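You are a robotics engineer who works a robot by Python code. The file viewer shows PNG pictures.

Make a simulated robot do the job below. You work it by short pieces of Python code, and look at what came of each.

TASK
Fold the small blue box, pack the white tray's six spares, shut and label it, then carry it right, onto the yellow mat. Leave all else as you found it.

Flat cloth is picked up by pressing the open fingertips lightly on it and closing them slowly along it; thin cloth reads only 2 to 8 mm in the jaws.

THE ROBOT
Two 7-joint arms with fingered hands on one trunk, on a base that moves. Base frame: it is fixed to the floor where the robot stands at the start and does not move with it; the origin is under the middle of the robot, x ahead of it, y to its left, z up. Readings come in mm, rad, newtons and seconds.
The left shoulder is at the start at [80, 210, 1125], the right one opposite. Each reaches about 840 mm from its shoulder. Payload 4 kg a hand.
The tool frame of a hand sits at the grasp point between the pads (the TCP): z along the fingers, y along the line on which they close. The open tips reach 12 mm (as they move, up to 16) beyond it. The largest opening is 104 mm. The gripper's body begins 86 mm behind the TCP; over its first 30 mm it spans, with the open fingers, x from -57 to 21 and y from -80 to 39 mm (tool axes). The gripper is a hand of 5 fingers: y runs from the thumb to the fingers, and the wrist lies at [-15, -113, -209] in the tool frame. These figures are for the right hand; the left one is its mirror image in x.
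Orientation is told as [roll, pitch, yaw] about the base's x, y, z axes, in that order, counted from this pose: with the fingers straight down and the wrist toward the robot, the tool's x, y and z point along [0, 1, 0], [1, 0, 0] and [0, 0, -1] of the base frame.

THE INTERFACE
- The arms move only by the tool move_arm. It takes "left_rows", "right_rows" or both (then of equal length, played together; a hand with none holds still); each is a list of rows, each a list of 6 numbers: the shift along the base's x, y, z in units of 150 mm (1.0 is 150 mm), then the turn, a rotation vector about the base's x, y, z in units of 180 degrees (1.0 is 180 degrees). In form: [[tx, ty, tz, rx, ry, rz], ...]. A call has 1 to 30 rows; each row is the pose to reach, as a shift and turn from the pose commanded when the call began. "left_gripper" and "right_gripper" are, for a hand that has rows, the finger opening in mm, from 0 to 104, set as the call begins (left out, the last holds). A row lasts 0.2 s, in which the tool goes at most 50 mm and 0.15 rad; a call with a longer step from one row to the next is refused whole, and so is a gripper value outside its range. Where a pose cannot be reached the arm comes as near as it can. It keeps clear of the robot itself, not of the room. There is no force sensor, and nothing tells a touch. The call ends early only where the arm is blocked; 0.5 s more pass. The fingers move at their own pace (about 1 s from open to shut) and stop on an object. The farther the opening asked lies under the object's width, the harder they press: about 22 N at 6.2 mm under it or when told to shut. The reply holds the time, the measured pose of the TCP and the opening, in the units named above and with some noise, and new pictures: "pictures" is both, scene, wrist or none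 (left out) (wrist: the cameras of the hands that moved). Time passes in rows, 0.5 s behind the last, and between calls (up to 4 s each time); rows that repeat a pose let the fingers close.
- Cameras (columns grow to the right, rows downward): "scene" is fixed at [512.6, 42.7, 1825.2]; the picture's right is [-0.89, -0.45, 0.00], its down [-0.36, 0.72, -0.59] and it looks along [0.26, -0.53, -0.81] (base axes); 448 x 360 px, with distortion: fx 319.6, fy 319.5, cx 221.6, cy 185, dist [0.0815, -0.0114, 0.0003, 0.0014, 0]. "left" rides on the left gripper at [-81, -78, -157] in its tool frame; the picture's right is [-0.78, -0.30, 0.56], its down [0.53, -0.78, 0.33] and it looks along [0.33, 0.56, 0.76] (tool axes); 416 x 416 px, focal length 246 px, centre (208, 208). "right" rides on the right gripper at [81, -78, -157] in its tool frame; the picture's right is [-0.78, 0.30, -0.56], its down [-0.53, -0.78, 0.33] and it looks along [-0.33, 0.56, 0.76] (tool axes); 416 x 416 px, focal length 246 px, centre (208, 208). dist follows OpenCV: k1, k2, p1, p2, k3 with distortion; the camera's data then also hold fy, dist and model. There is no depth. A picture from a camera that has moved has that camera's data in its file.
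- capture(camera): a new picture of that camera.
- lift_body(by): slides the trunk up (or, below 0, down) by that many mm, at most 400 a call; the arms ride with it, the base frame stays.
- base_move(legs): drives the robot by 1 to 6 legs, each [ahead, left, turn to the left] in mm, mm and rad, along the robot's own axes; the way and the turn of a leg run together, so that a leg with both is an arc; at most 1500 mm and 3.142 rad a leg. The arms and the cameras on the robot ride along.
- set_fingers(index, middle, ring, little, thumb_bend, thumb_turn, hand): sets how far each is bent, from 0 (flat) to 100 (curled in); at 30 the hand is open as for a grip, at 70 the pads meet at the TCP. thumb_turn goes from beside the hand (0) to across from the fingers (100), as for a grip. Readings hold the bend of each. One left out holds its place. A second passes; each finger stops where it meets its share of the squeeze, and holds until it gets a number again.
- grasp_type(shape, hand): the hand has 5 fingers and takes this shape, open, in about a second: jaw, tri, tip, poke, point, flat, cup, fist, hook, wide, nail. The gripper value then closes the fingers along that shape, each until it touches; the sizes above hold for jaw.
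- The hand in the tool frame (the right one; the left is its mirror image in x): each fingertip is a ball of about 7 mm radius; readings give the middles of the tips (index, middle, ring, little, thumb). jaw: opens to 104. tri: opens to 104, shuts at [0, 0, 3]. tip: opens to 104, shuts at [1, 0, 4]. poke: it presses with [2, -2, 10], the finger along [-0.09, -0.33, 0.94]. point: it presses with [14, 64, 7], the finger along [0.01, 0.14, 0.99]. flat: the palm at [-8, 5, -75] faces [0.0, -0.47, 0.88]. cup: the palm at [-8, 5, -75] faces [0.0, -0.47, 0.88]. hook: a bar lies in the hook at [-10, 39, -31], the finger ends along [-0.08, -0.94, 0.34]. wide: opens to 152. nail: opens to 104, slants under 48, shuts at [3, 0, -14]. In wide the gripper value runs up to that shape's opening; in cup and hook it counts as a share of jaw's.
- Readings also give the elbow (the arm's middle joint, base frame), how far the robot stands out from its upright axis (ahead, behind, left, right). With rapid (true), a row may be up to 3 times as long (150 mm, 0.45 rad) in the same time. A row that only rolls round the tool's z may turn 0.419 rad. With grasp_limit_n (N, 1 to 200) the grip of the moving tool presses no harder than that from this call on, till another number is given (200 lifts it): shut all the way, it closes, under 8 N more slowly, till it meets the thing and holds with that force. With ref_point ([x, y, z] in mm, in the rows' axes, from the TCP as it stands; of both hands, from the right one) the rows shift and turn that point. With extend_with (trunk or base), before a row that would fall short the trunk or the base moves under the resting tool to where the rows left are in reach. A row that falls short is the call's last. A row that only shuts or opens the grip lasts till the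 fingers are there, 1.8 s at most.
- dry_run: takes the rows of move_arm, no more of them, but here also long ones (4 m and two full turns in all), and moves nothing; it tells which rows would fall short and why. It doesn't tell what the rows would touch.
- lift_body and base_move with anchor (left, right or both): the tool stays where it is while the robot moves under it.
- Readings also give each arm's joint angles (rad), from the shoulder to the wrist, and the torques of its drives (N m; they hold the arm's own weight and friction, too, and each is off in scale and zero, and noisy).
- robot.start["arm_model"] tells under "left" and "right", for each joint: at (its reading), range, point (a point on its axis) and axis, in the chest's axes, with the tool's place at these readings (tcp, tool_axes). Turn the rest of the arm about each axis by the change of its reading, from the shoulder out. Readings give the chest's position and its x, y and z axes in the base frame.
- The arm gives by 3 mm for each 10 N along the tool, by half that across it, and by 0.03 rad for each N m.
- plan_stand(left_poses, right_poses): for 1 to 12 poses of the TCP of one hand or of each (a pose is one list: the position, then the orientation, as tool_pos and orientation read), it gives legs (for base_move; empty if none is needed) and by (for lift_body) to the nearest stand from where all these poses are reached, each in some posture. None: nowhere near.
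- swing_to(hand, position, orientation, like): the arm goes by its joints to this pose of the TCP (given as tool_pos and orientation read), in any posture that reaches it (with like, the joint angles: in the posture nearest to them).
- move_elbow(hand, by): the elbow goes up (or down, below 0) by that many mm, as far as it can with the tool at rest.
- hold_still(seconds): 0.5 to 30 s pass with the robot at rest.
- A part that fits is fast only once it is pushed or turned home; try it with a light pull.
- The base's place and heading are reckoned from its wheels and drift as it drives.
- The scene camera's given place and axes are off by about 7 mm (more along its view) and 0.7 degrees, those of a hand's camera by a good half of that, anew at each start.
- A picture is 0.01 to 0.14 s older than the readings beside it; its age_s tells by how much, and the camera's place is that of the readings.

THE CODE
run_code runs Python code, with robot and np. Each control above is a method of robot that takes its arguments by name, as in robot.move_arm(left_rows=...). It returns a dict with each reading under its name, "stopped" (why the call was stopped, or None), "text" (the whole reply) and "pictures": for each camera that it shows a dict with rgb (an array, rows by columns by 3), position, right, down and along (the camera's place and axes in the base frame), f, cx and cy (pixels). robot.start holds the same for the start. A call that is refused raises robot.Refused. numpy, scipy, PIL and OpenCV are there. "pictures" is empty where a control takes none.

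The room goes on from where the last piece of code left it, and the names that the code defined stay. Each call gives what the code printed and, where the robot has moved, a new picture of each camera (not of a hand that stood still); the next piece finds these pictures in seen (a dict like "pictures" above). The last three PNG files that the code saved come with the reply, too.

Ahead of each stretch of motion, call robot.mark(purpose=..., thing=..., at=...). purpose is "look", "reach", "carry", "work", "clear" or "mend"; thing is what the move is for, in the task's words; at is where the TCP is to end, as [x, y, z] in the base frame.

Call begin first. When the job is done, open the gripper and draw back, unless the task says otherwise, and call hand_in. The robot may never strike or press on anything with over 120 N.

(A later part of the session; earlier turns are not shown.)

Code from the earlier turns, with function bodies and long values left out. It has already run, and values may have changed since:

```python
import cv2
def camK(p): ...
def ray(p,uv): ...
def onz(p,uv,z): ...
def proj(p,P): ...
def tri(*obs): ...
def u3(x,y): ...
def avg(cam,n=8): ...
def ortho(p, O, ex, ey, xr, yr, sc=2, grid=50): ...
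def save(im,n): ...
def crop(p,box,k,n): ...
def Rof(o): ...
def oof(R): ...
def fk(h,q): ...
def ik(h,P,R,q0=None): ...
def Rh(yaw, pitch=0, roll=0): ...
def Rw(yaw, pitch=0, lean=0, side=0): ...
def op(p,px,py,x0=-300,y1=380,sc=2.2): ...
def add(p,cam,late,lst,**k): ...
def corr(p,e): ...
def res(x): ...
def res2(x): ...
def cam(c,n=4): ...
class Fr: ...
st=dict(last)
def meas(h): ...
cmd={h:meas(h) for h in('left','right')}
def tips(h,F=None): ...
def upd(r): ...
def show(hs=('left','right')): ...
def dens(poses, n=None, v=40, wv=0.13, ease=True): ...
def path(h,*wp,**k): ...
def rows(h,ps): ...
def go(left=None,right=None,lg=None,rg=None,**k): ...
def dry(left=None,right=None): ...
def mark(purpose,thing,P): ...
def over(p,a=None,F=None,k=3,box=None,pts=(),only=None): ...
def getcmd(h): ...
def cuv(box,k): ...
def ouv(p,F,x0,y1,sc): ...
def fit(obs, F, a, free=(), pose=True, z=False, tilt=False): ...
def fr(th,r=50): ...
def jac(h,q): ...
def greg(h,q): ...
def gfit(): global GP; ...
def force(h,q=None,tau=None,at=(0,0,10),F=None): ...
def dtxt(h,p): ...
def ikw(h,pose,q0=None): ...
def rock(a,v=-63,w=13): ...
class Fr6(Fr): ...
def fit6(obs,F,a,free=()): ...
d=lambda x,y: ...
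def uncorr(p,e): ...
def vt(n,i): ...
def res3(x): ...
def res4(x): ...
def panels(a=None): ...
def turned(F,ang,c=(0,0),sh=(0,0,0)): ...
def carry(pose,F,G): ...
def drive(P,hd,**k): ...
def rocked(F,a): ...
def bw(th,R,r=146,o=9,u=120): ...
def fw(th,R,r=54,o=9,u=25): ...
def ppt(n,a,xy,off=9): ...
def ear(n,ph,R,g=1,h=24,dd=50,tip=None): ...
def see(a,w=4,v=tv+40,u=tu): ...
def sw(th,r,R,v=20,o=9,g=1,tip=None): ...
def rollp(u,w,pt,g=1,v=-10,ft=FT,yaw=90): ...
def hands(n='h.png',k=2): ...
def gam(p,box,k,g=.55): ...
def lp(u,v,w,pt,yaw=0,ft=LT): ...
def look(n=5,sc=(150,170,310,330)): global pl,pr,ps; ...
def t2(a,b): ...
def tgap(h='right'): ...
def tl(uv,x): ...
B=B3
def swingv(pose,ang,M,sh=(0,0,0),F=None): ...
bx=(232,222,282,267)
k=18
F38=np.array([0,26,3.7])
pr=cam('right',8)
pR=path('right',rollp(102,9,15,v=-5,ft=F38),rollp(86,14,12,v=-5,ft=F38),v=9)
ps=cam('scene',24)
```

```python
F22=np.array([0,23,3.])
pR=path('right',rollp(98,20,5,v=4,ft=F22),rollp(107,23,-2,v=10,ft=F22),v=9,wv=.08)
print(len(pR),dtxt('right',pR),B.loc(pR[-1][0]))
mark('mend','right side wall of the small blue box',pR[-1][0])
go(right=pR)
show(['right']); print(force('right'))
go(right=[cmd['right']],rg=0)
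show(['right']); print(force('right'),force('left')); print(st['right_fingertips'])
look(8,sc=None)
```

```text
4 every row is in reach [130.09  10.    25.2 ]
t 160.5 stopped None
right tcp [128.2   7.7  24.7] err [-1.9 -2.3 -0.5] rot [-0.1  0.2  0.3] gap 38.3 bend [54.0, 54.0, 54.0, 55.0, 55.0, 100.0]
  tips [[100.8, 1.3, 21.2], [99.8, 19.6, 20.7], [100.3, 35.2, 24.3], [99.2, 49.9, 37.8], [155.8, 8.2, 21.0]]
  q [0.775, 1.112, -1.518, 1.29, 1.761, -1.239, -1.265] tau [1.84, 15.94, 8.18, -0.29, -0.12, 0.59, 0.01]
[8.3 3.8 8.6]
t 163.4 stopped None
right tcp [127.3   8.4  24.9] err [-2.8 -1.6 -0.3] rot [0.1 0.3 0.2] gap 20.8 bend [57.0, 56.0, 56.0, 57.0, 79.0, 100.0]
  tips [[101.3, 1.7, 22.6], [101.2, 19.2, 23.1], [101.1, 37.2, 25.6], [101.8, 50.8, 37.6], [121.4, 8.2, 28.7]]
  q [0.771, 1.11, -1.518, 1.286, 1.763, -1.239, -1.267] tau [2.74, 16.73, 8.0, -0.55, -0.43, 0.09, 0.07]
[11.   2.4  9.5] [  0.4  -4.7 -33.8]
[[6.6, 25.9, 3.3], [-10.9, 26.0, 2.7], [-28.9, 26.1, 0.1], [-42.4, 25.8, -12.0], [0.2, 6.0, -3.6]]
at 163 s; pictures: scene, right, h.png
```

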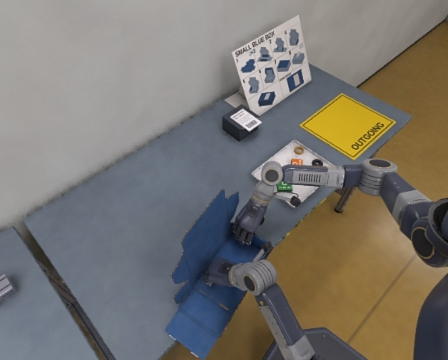

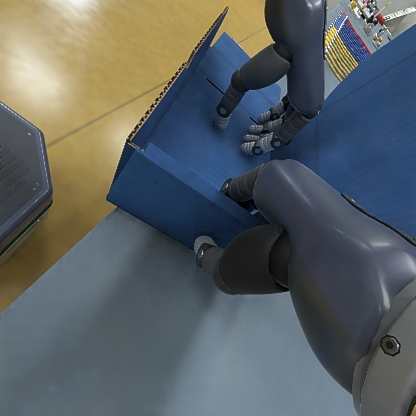

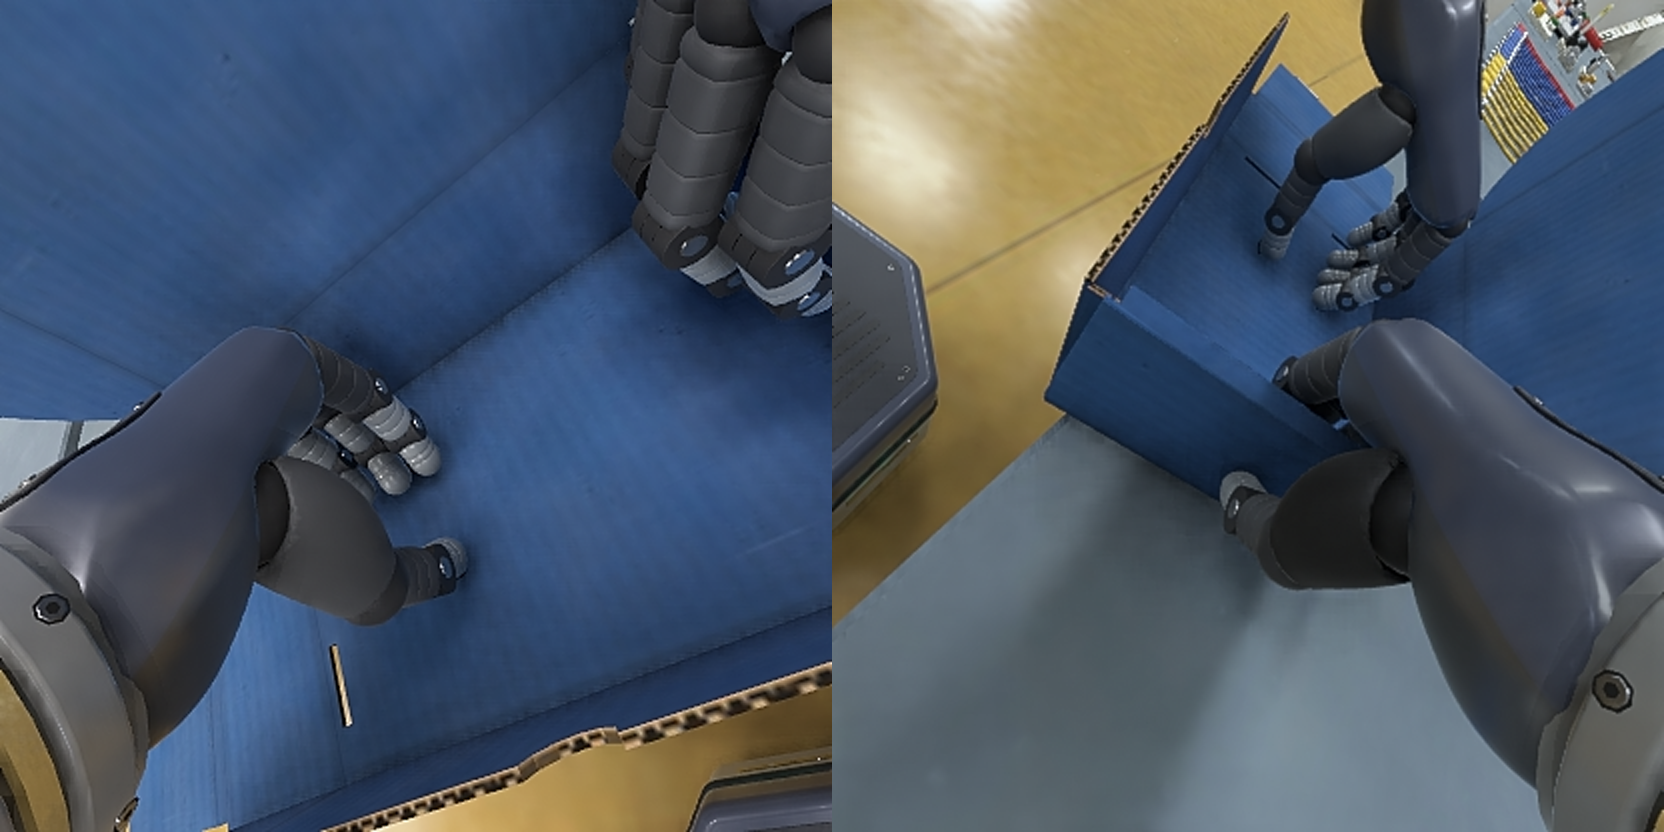

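```python
PK=np.array([-2,-2,10.])
P_,R_=cmd['right']
pR=path('right',(P_-B.eu*3.5-B.ev*1,R_),n=2)
hov=B.pose((108,-53,95),(0,-28,0),PK)
pL=path('left',B.pose((-40,0,50),(0,0,0)),B.pose((10,-45,112),(0,-18,0)),B.pose((90,-55,112),(0,-28,0),PK),v=[26,36,34])
print(len(pL),dtxt('left',pL+[hov]))
mark('reach','top of the right side wall',hov[0])
go(left=pL,right=pR)
upd(robot.grasp_type(shape='poke',hand='left'))
go(left=path('left',B.pose((108,-53,86),(0,-28,0),PK),v=16))
show(); print(force('right'),force('left')); print(st['left_fingertips'])
look(8)
```

```text
8 every row is in reach
t 168.5 stopped None
left tcp [106.4 -56.9  94.6] err [ 0.4 -1.  -1.2] rot [0.6 0.1 0.5] gap 0.1 bend [71.0, 93.0, 95.0, 96.0, 100.0, 100.0]
  tips [[108.4, -54.7, 91.7], [97.9, -81.2, 135.3], [81.7, -88.9, 140.2], [69.3, -92.9, 145.5], [113.3, -78.4, 129.2]]
  q [-1.395, 0.365, 0.284, 1.634, -1.115, -1.422, 1.016] tau [-0.01, 7.79, -1.3, 5.91, -0.95, 0.79, -0.02]
right tcp [127.6   8.9  24.9] err [ 1.  -0.1 -0.3] rot [0.1 0.4 0. ] gap 19.8 bend [58.0, 57.0, 57.0, 59.0, 77.0, 100.0]
  tips [[104.0, 2.6, 22.3], [103.9, 19.6, 21.9], [104.1, 36.6, 25.8], [103.9, 50.5, 37.0], [122.7, 8.0, 27.3]]
  q [0.778, 1.11, -1.52, 1.306, 1.754, -1.236, -1.25] tau [0.14, 13.1, 6.47, 0.99, 1.13, 0.39, 0.1]
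[2.5 1.2 6.1] [-0.5 -3.   1.4]
[[-2.1, 0.6, 3.6], [9.1, -2.5, -47.2], [25.4, -6.9, -54.9], [37.9, -7.9, -61.3], [-6.4, -2.9, -40.7]]
at 168 s; pictures: scene, left, h.png, s.png
```

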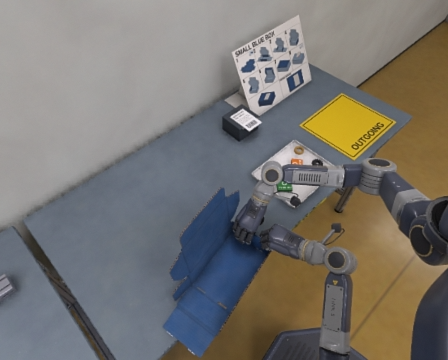

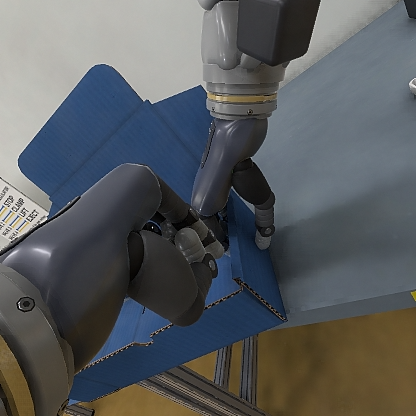

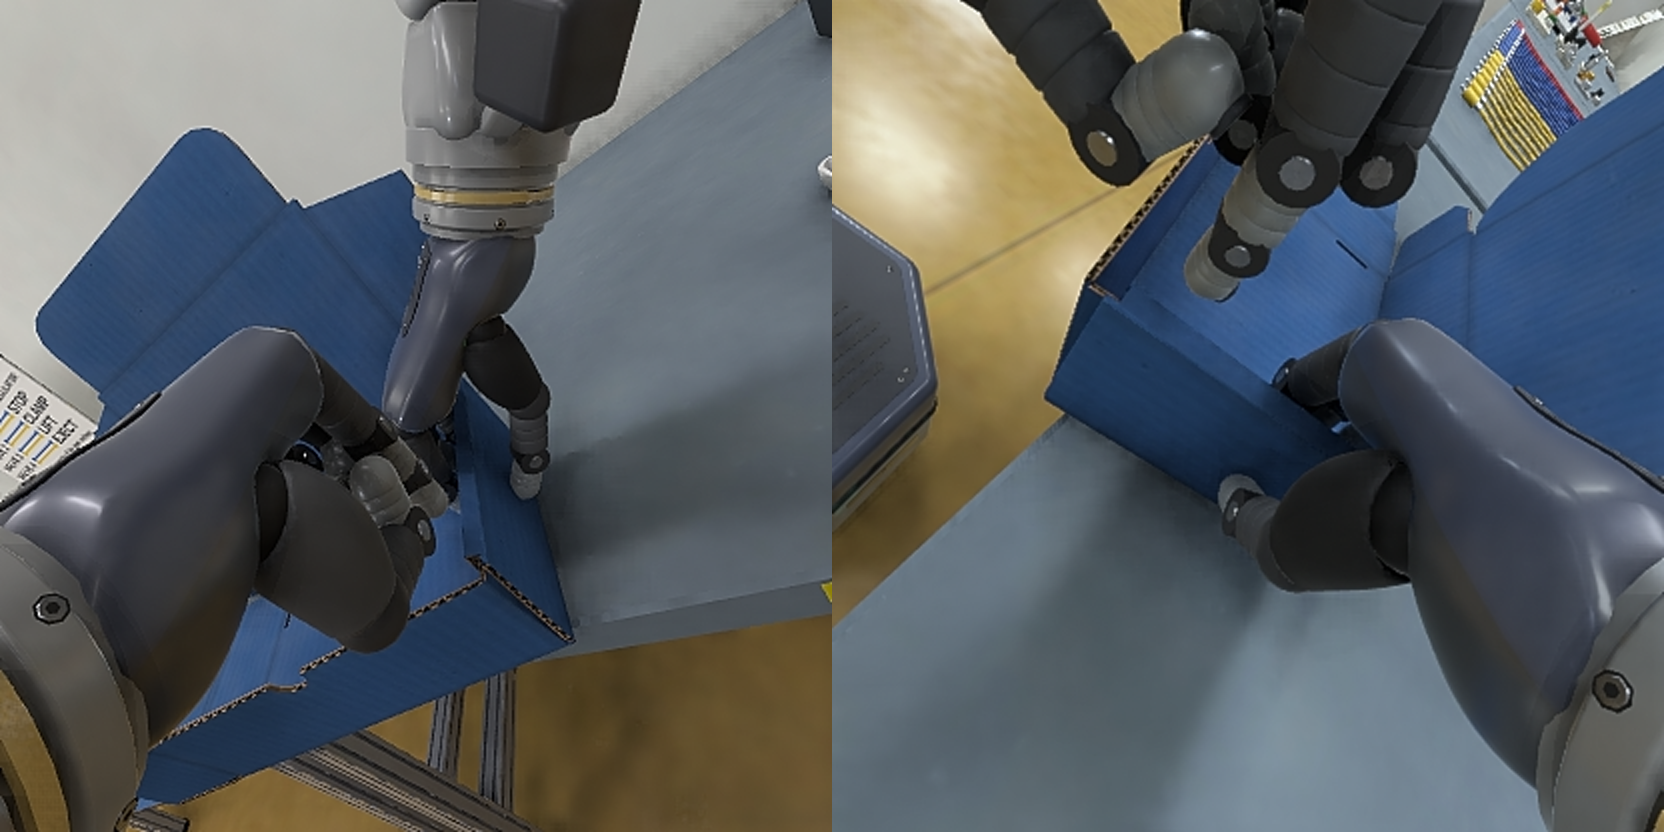

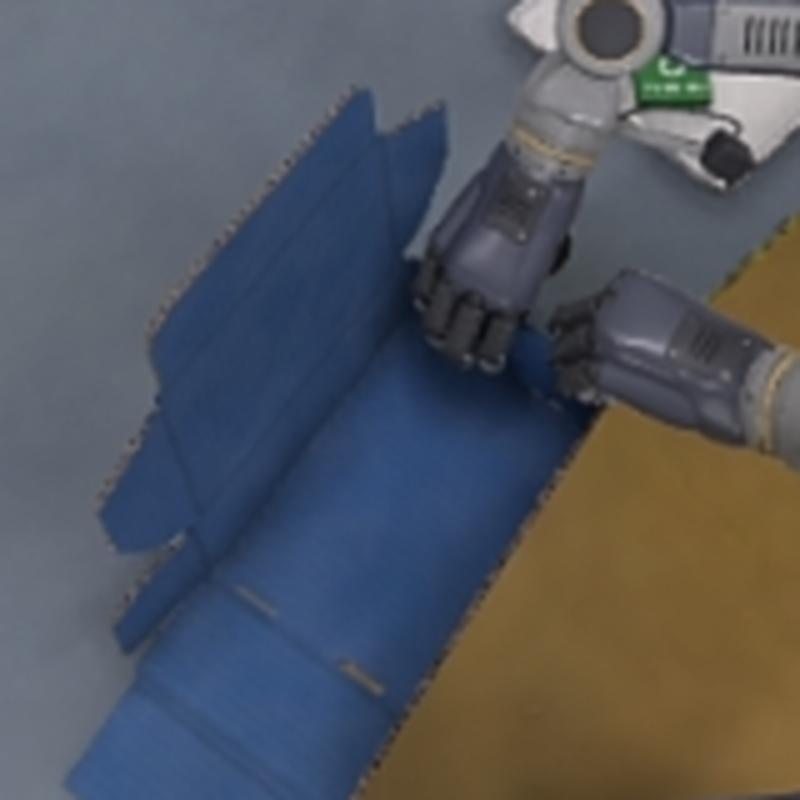

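```python
pl=cam('left',12);pr=cam('right',12)
save(gam(pl,(205,235,295,325),11,.6),'a.png')
save(gam(pr,(110,115,210,185),10,.6),'b.png')
ea=cuv((205,235),11);eb=cuv((110,115),10)
```

```text
at 168 s; pictures: a.png, b.png
```

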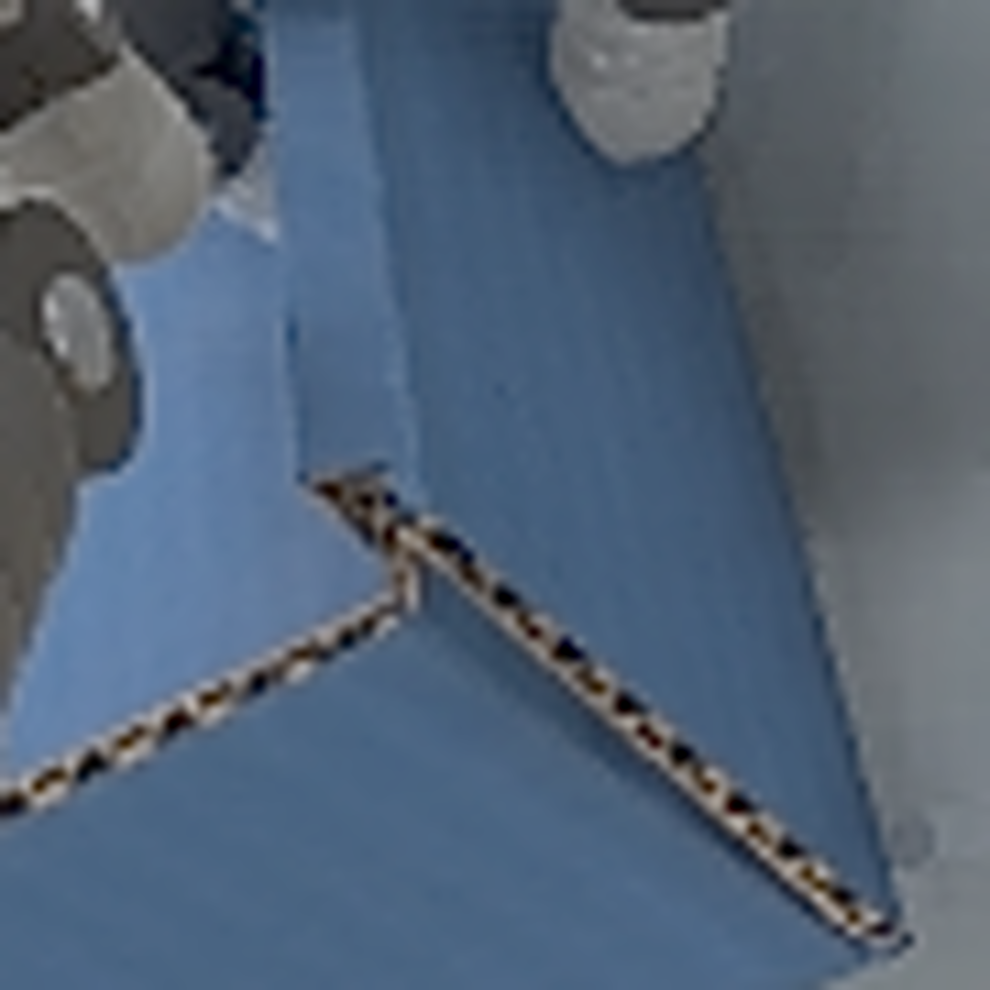

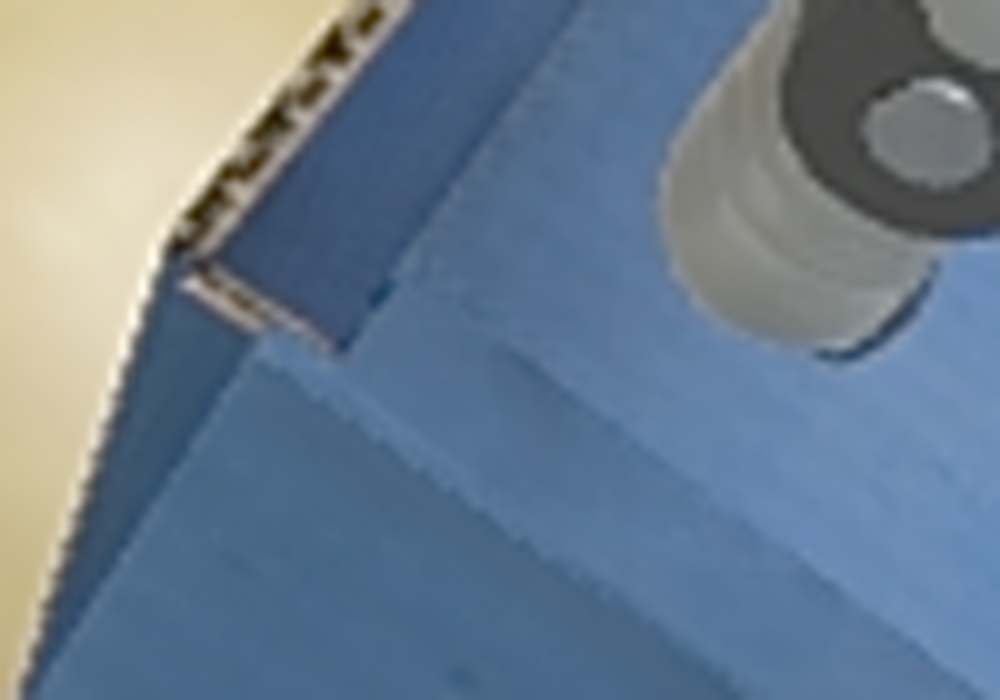

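```python
for nm,a,b in[('spine in',(303,482),(397,273)),('spine out',(385,468),(342,350)),('wall top out',(420,515),(256,355)),('F corner',(410,608),(168,250)),('tip',(135,178),(785,240))]:
    X,r=tri((pl,ea(*a)),(pr,eb(*b)));print(nm,B.loc(X).round(1),r)
X,r=tri((pl,ea(905,935)),(pr,d(1046,397)));print('base corner',B.loc(X).round(1),r)
P,R=meas('left');print((proj(pl,P+R@np.array(st['left_fingertips'][0]))[0]-(205,235)+.5)*11,(proj(pr,P+R@np.array(st['left_fingertips'][0]))[0]-(110,115)+.5)*10)
```

```text
spine in [111.7 -70.2  74.8] [1.3, 1.3]
spine out [117.  -70.4  72.7] [1.0, 1.0]
wall top out [118.3 -73.8  70.4] [1.4, 1.4]
F corner [116.1 -80.5  70.3] [1.1, 1.1]
tip [112.3 -55.7  94.2] [1.2, 1.2]
base corner [118.5 -72.9   5.3] [0.5, 0.5]
[131.3  218.91] [817.55 219.4 ]
at 168 s; pictures: none, as the robot has not moved
```

```python
P_,R_=cmd['right']
pR=path('right',(P_-np.array([0,0,3]),R_),n=2)
pL=path('left',B.pose((108.5,-51,73),(0,-26,0),PK),B.pose((108.5,-51,52),(0,-26,0),PK),v=[10,7])
mark('work','top of the right side wall',pL[-1][0])
go(left=pL,right=pR)
show(); print(force('right'),force('left')); print(st['left_fingertips'])
look(10,sc=(215,205,295,275))
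save(gam(pl,(205,190,305,300),9,.6),'a.png')
```

```text
t 169.9 stopped None
left tcp [108.2 -57.8  78.6] err [ 1.7 -4.2 16.7] rot [-0.5 -0.9  0.5] gap 0.1 bend [70.0, 93.0, 95.0, 96.0, 100.0, 100.0]
  tips [[109.8, -52.6, 76.1], [99.1, -81.5, 119.5], [82.8, -89.1, 124.2], [70.3, -93.0, 129.4], [114.6, -78.8, 113.6]]
  q [-1.388, 0.346, 0.286, 1.599, -1.096, -1.391, 1.07] tau [1.28, -1.83, 1.73, -4.44, 3.39, -1.37, -0.22]
right tcp [126.6   8.3  25.1] err [-0.  -0.7  2.9] rot [ 0.   0.1 -0. ] gap 19.8 bend [58.0, 57.0, 57.0, 59.0, 77.0, 100.0]
  tips [[103.0, 2.1, 22.4], [102.9, 19.1, 22.1], [103.1, 36.0, 26.2], [102.9, 50.0, 37.4], [121.7, 7.4, 27.5]]
  q [0.773, 1.105, -1.518, 1.292, 1.754, -1.234, -1.26] tau [-0.66, 11.62, 4.29, 1.74, 1.58, -0.35, 0.18]
[ 0.3 -2.3  3.1] [  2.2   2.8 -27.3]
[[-1.6, 3.5, 4.6], [9.1, -2.5, -47.2], [25.4, -6.9, -54.9], [37.9, -7.9, -61.3], [-6.4, -2.9, -40.7]]
at 170 s; pictures: scene, left, h.png, s.png, a.png
```

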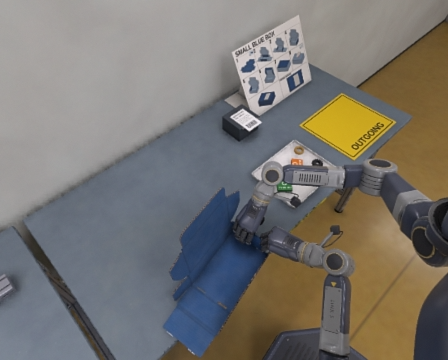

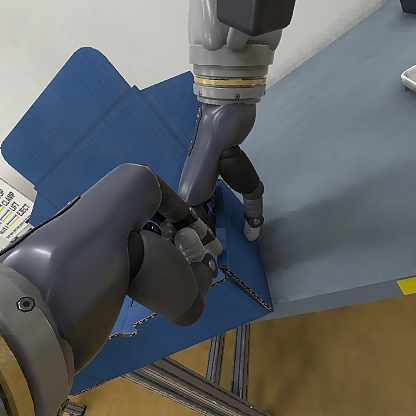

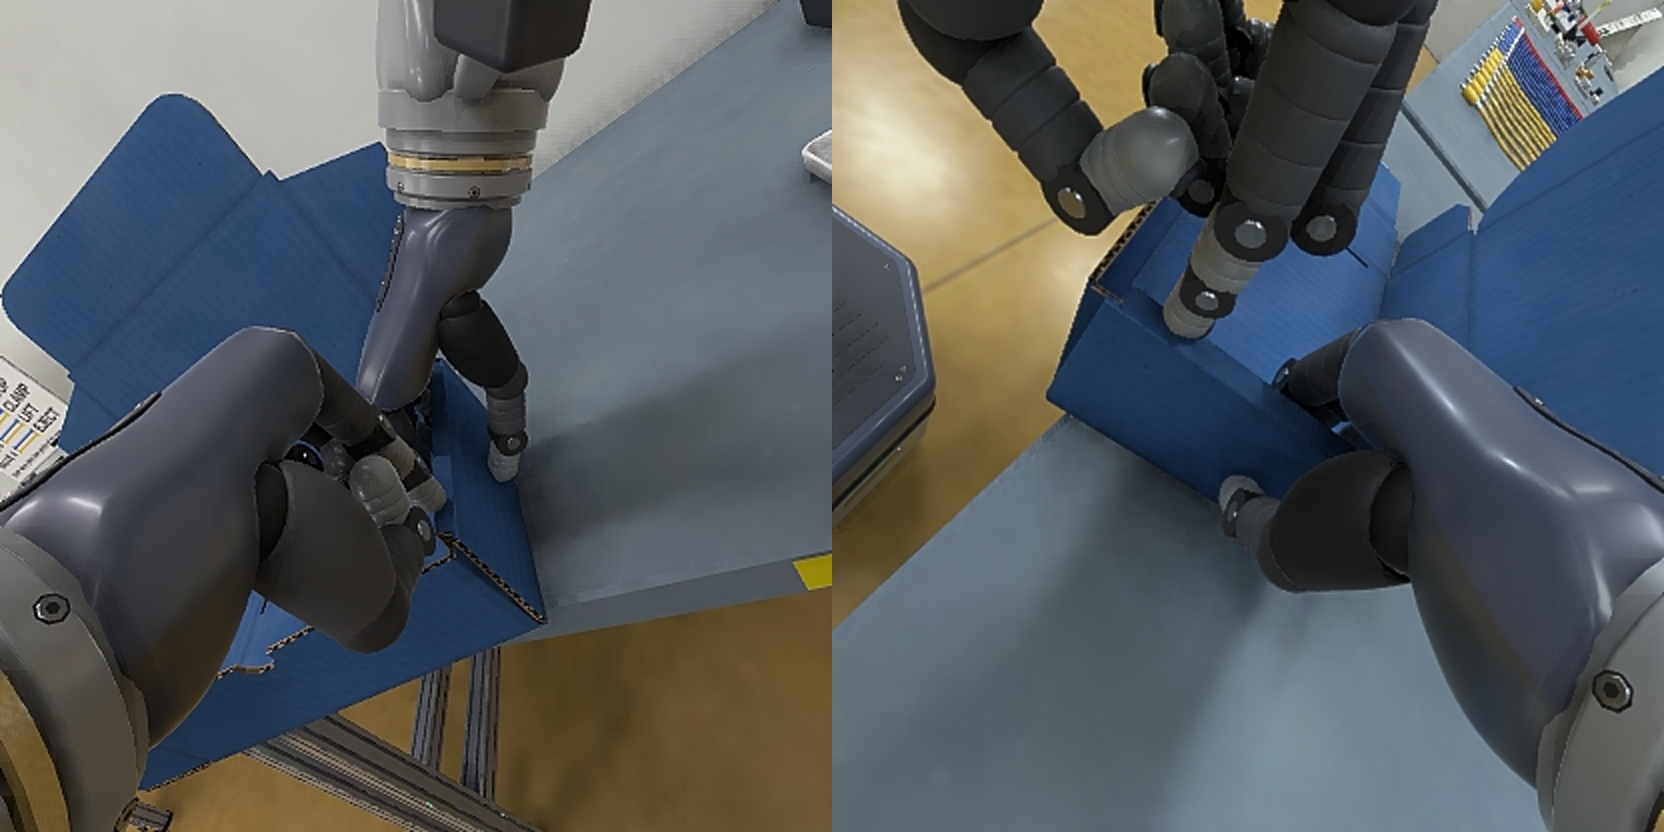

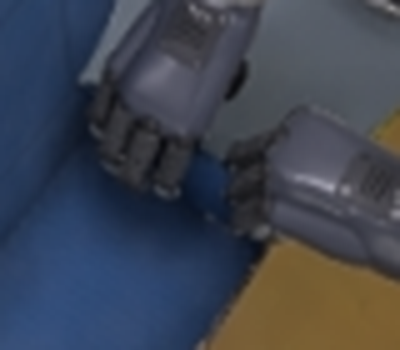

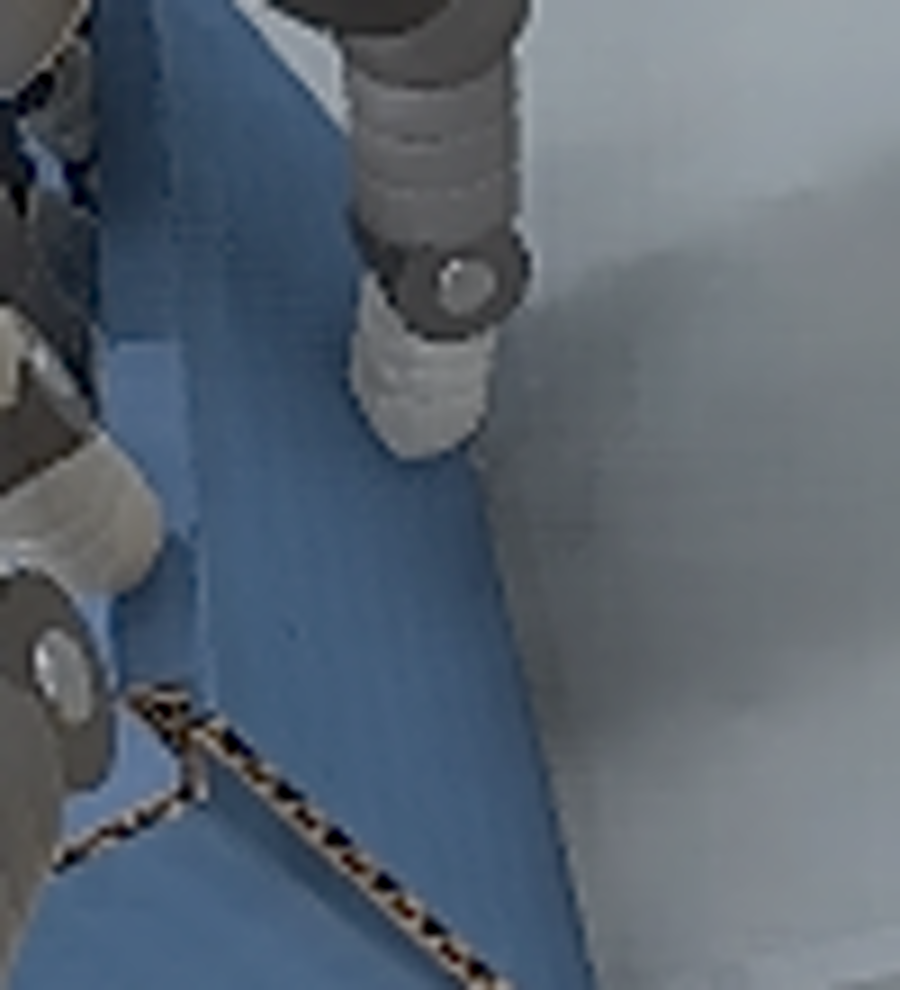

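```python
pl=cam('left',14);pr=cam('right',14);ps=cam('scene',30)
save(gam(pl,(205,250,245,290),24,.6),'a.png')
save(gam(pr,(110,115,210,185),10,.6),'b.png')
bx=(238,228,278,262);k=24
im=gam(ps,bx,k,.5).copy()
for pts,col in(([(107,-54,0),(107,-24,0)],(255,0,0)),):
    uv=(proj(ps,np.array([B.P(q) for q in pts]))-bx[:2]+.5)*k-.5
    for q in uv: cv2.circle(im,(int(q[0]),int(q[1])),4,col,1)
save(im,'c.png')
```

```text
at 170 s; pictures: a.png, b.png, c.png
```

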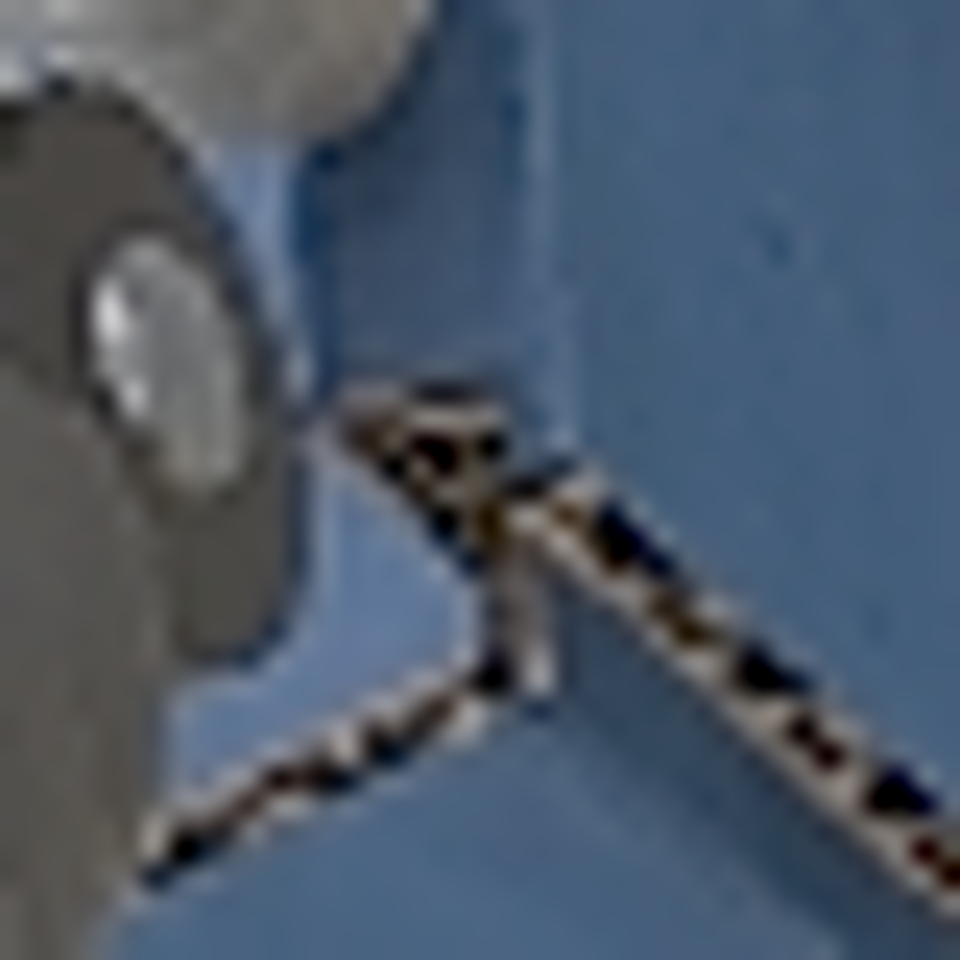

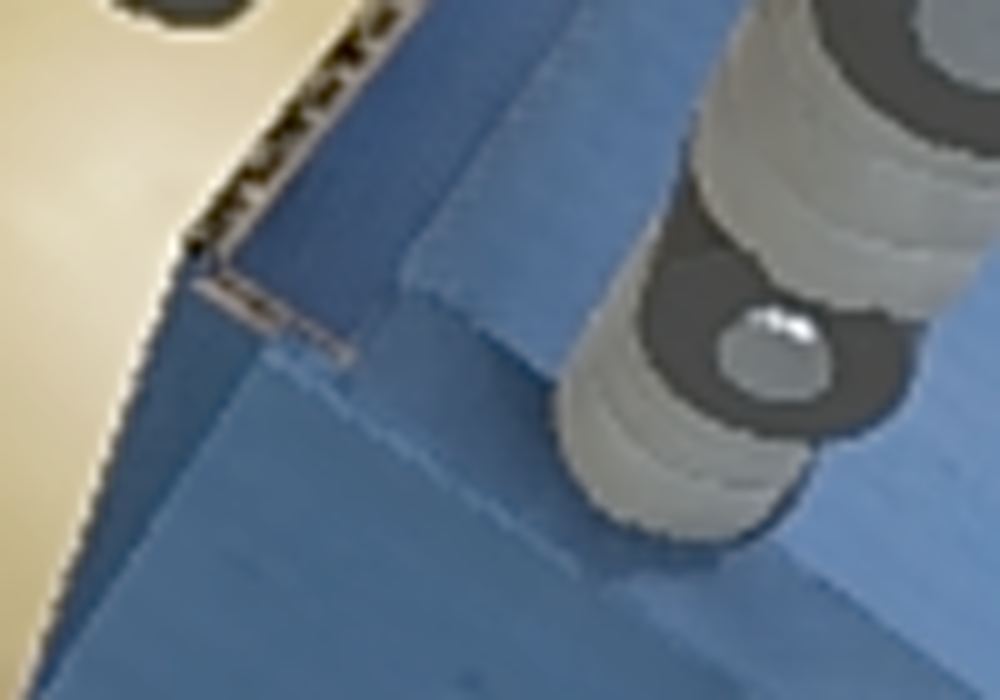

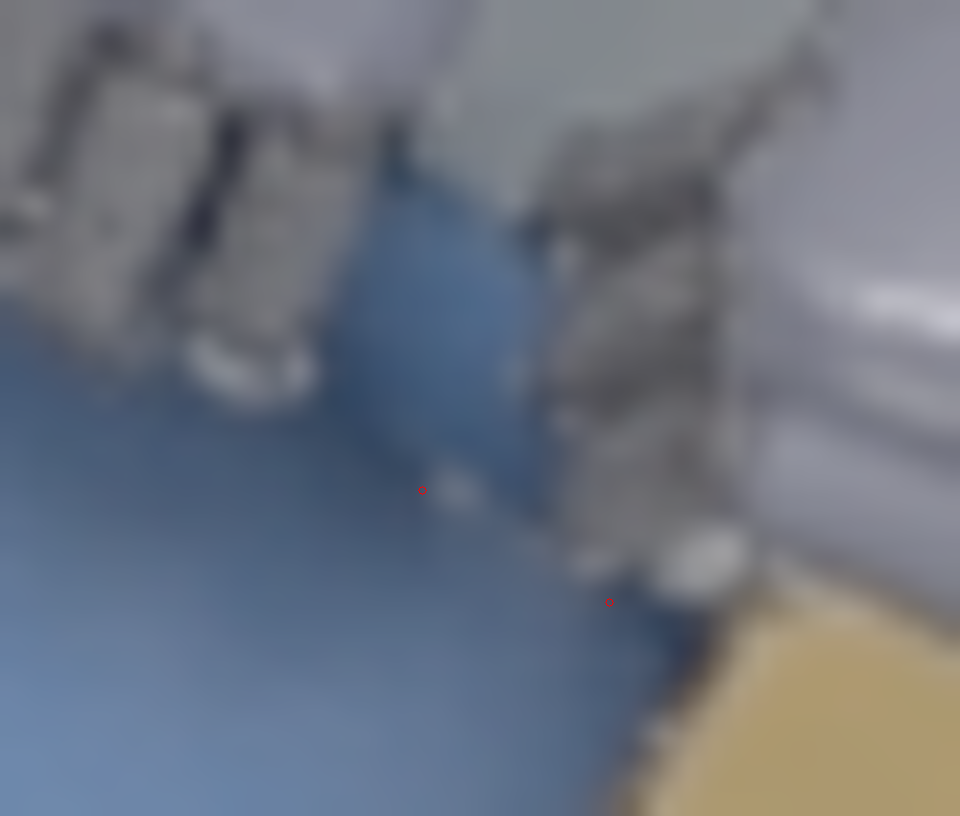

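```python
pL=path('left',B.pose((108,-50,37),(0,-26,0),PK),v=5)
mark('work','top of the right side wall',pL[-1][0])
r=upd(robot.move_arm(right_rows=rows('right',[cmd['right']]),right_gripper=0,grasp_limit_n=9))
try: go(left=pL)
except RuntimeError as e: print('stop',e)
show(); print(force('right'),force('left')); print(st['left_fingertips'])
pl=cam('left',14);pr=cam('right',14);ps=cam('scene',30)
save(gam(pl,(205,250,245,290),24,.6),'a.png')
save(gam(pr,(110,115,210,185),10,.6),'b.png')
save(gam(ps,bx,k,.5),'c.png')
```

```text
t 171.8 stopped None
left tcp [110.3 -55.3  76. ] err [ 4.3 -2.7 29.1] rot [-1.7 -1.8  0.3] gap 0.1 bend [70.0, 93.0, 95.0, 96.0, 100.0, 100.0]
  tips [[113.3, -53.6, 73.9], [101.3, -81.0, 115.6], [84.0, -87.3, 120.6], [71.3, -91.3, 125.5], [116.0, -76.9, 110.7]]
  q [-1.382, 0.333, 0.283, 1.588, -1.105, -1.363, 1.107] tau [0.94, -9.18, 3.28, -11.12, 6.84, -4.33, -0.8]
right tcp [127.5   6.1  23.9] err [ 0.9 -2.9  1.7] rot [-0.   0.3 -0.3] gap 19.3 bend [58.0, 57.0, 58.0, 60.0, 76.0, 100.0]
  tips [[103.3, -0.3, 21.6], [103.0, 16.7, 22.0], [105.0, 33.0, 24.9], [105.6, 48.3, 36.1], [125.7, 6.0, 24.6]]
  q [0.775, 1.105, -1.52, 1.295, 1.752, -1.234, -1.257] tau [-0.32, 11.81, 5.41, 1.51, 1.32, -0.05, 0.13]
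[ 1.3 -0.8  4.3] [ -1.7  -2.9 -45.4]
[[-3.0, 0.5, 2.7], [8.2, -4.0, -47.2], [25.4, -6.9, -54.9], [37.9, -7.9, -61.3], [-6.4, -2.9, -40.7]]
at 172 s; pictures: scene, left, a.png, b.png, c.png
```

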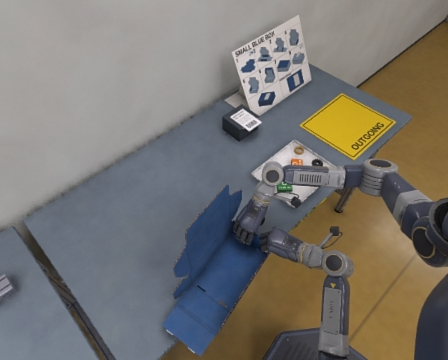

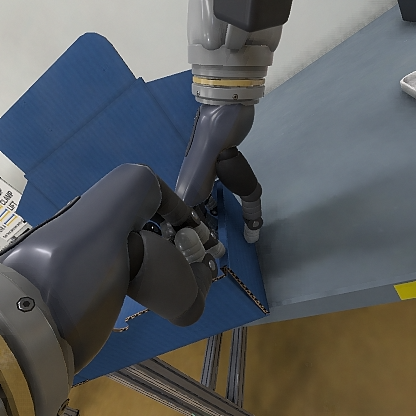

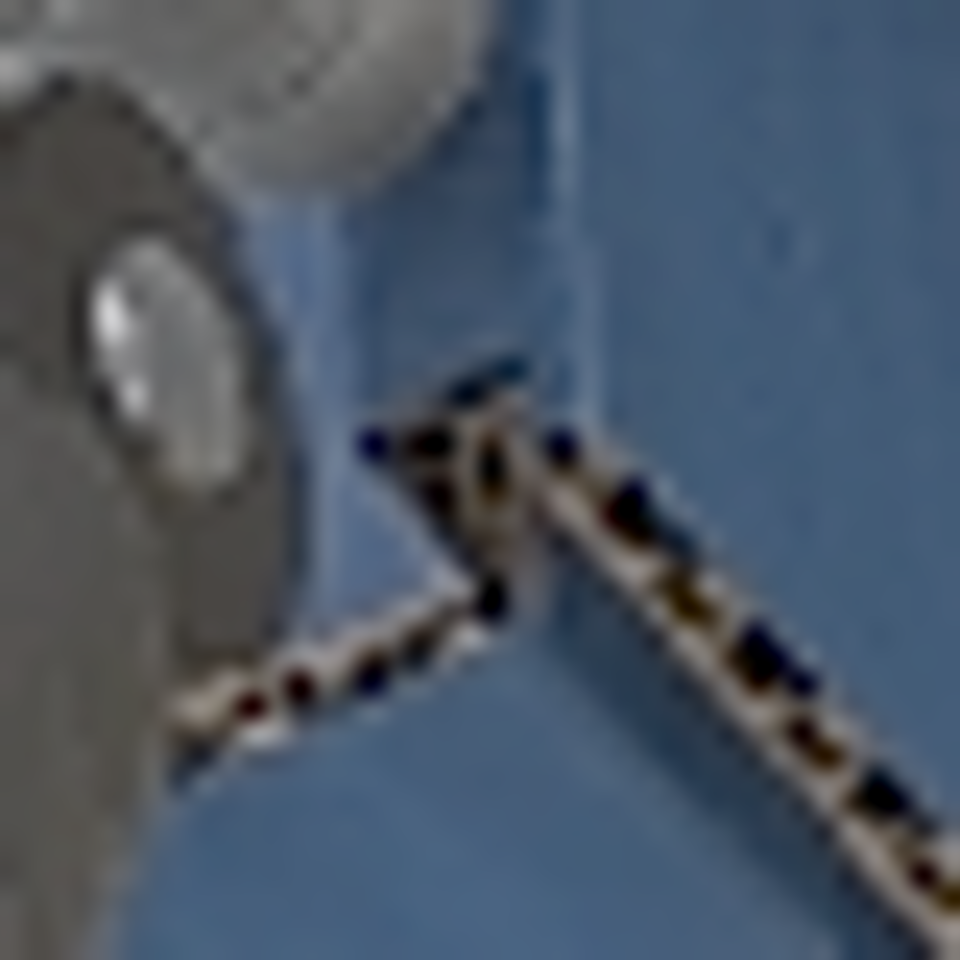

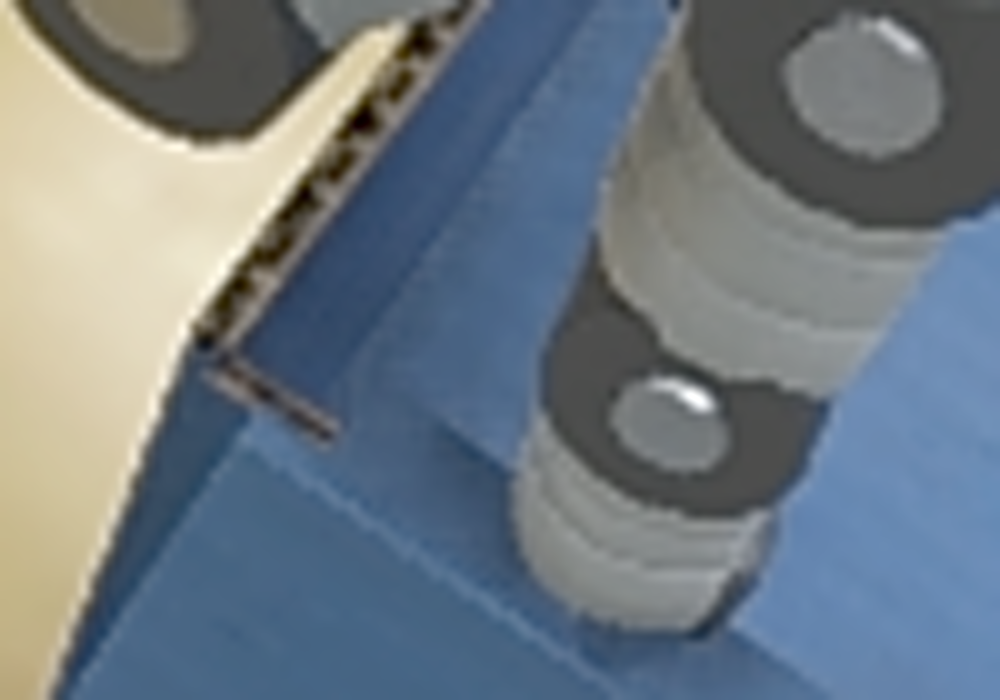

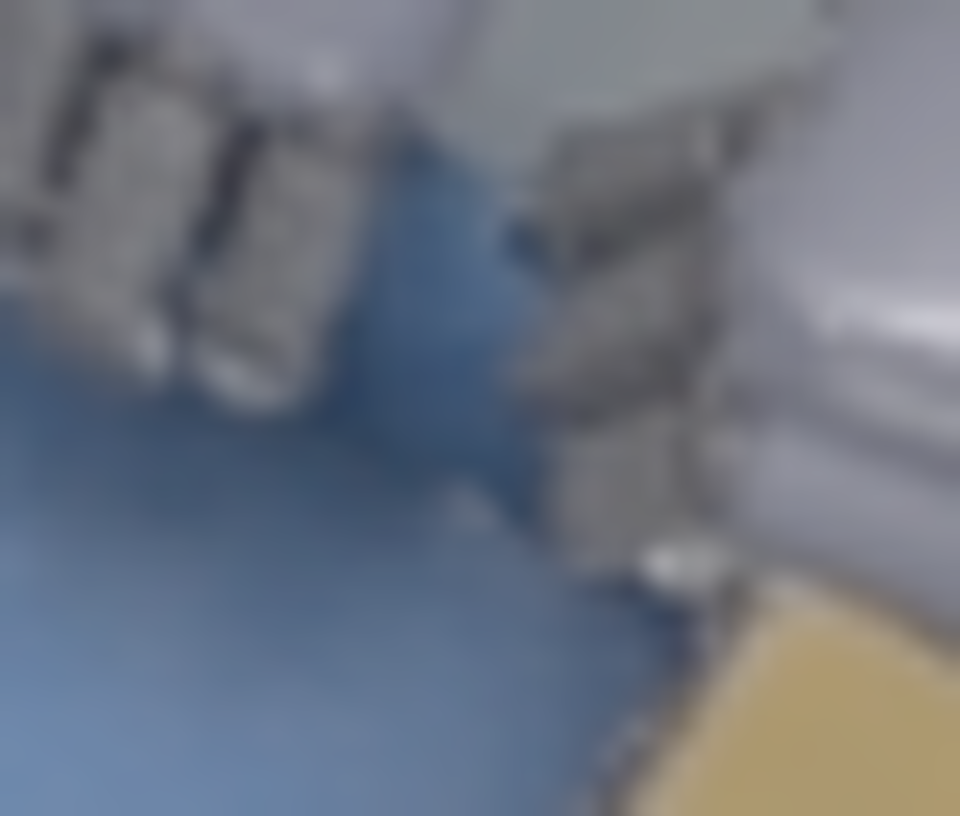

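```python
pL=path('left',B.pose((108,-51,70),(0,-26,0),PK),B.pose((100,-56,105),(0,-26,0),PK),v=[18,22])
mark('clear','top of the right side wall',pL[-1][0])
go(left=pL)
pR=path('right',B.pose((115,6,28),(90,-2,0)),n=2)
mark('clear','right side wall of the small blue box',pR[-1][0])
go(right=pR,rg=44,grasp_limit_n=200)
show(); print(force('right'))
look(10,sc=None);ps=cam('scene',24)
save(gam(pl,(205,235,295,325),11,.6),'a.png')
save(gam(ps,(215,205,295,275),12,.5),'c.png')
```

```text
t 174.2 stopped None
left tcp [ 97.9 -60.5 115. ] err [-0.1 -1.9  0.1] rot [0.7 0.4 0.6] gap 0.1 bend [71.0, 93.0, 95.0, 96.0, 100.0, 100.0]
  tips [[100.1, -59.0, 112.4], [90.4, -84.5, 156.0], [73.3, -90.6, 161.9], [60.9, -94.4, 167.3], [104.9, -80.5, 150.4]]
  q [-1.375, 0.386, 0.269, 1.705, -1.072, -1.484, 0.927] tau [0.12, 7.63, -0.96, 4.92, -0.87, 0.82, -0.01]
right tcp [115.3   5.9  28.1] err [ 0.3 -0.1  0.1] rot [-0.1  0.3 -0. ] gap 45.8 bend [49.0, 49.0, 50.0, 52.0, 55.0, 100.0]
  tips [[81.7, -0.4, 24.7], [81.1, 16.5, 25.7], [82.4, 32.6, 29.3], [82.1, 48.4, 41.1], [141.8, 6.1, 23.4]]
  q [0.77, 1.108, -1.52, 1.337, 1.738, -1.223, -1.21] tau [-0.07, 12.28, 5.95, 1.23, 1.11, 0.36, 0.12]
[1.8 0.7 4.7]
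at 174 s; pictures: scene, right, left, h.png, a.png, c.png
```

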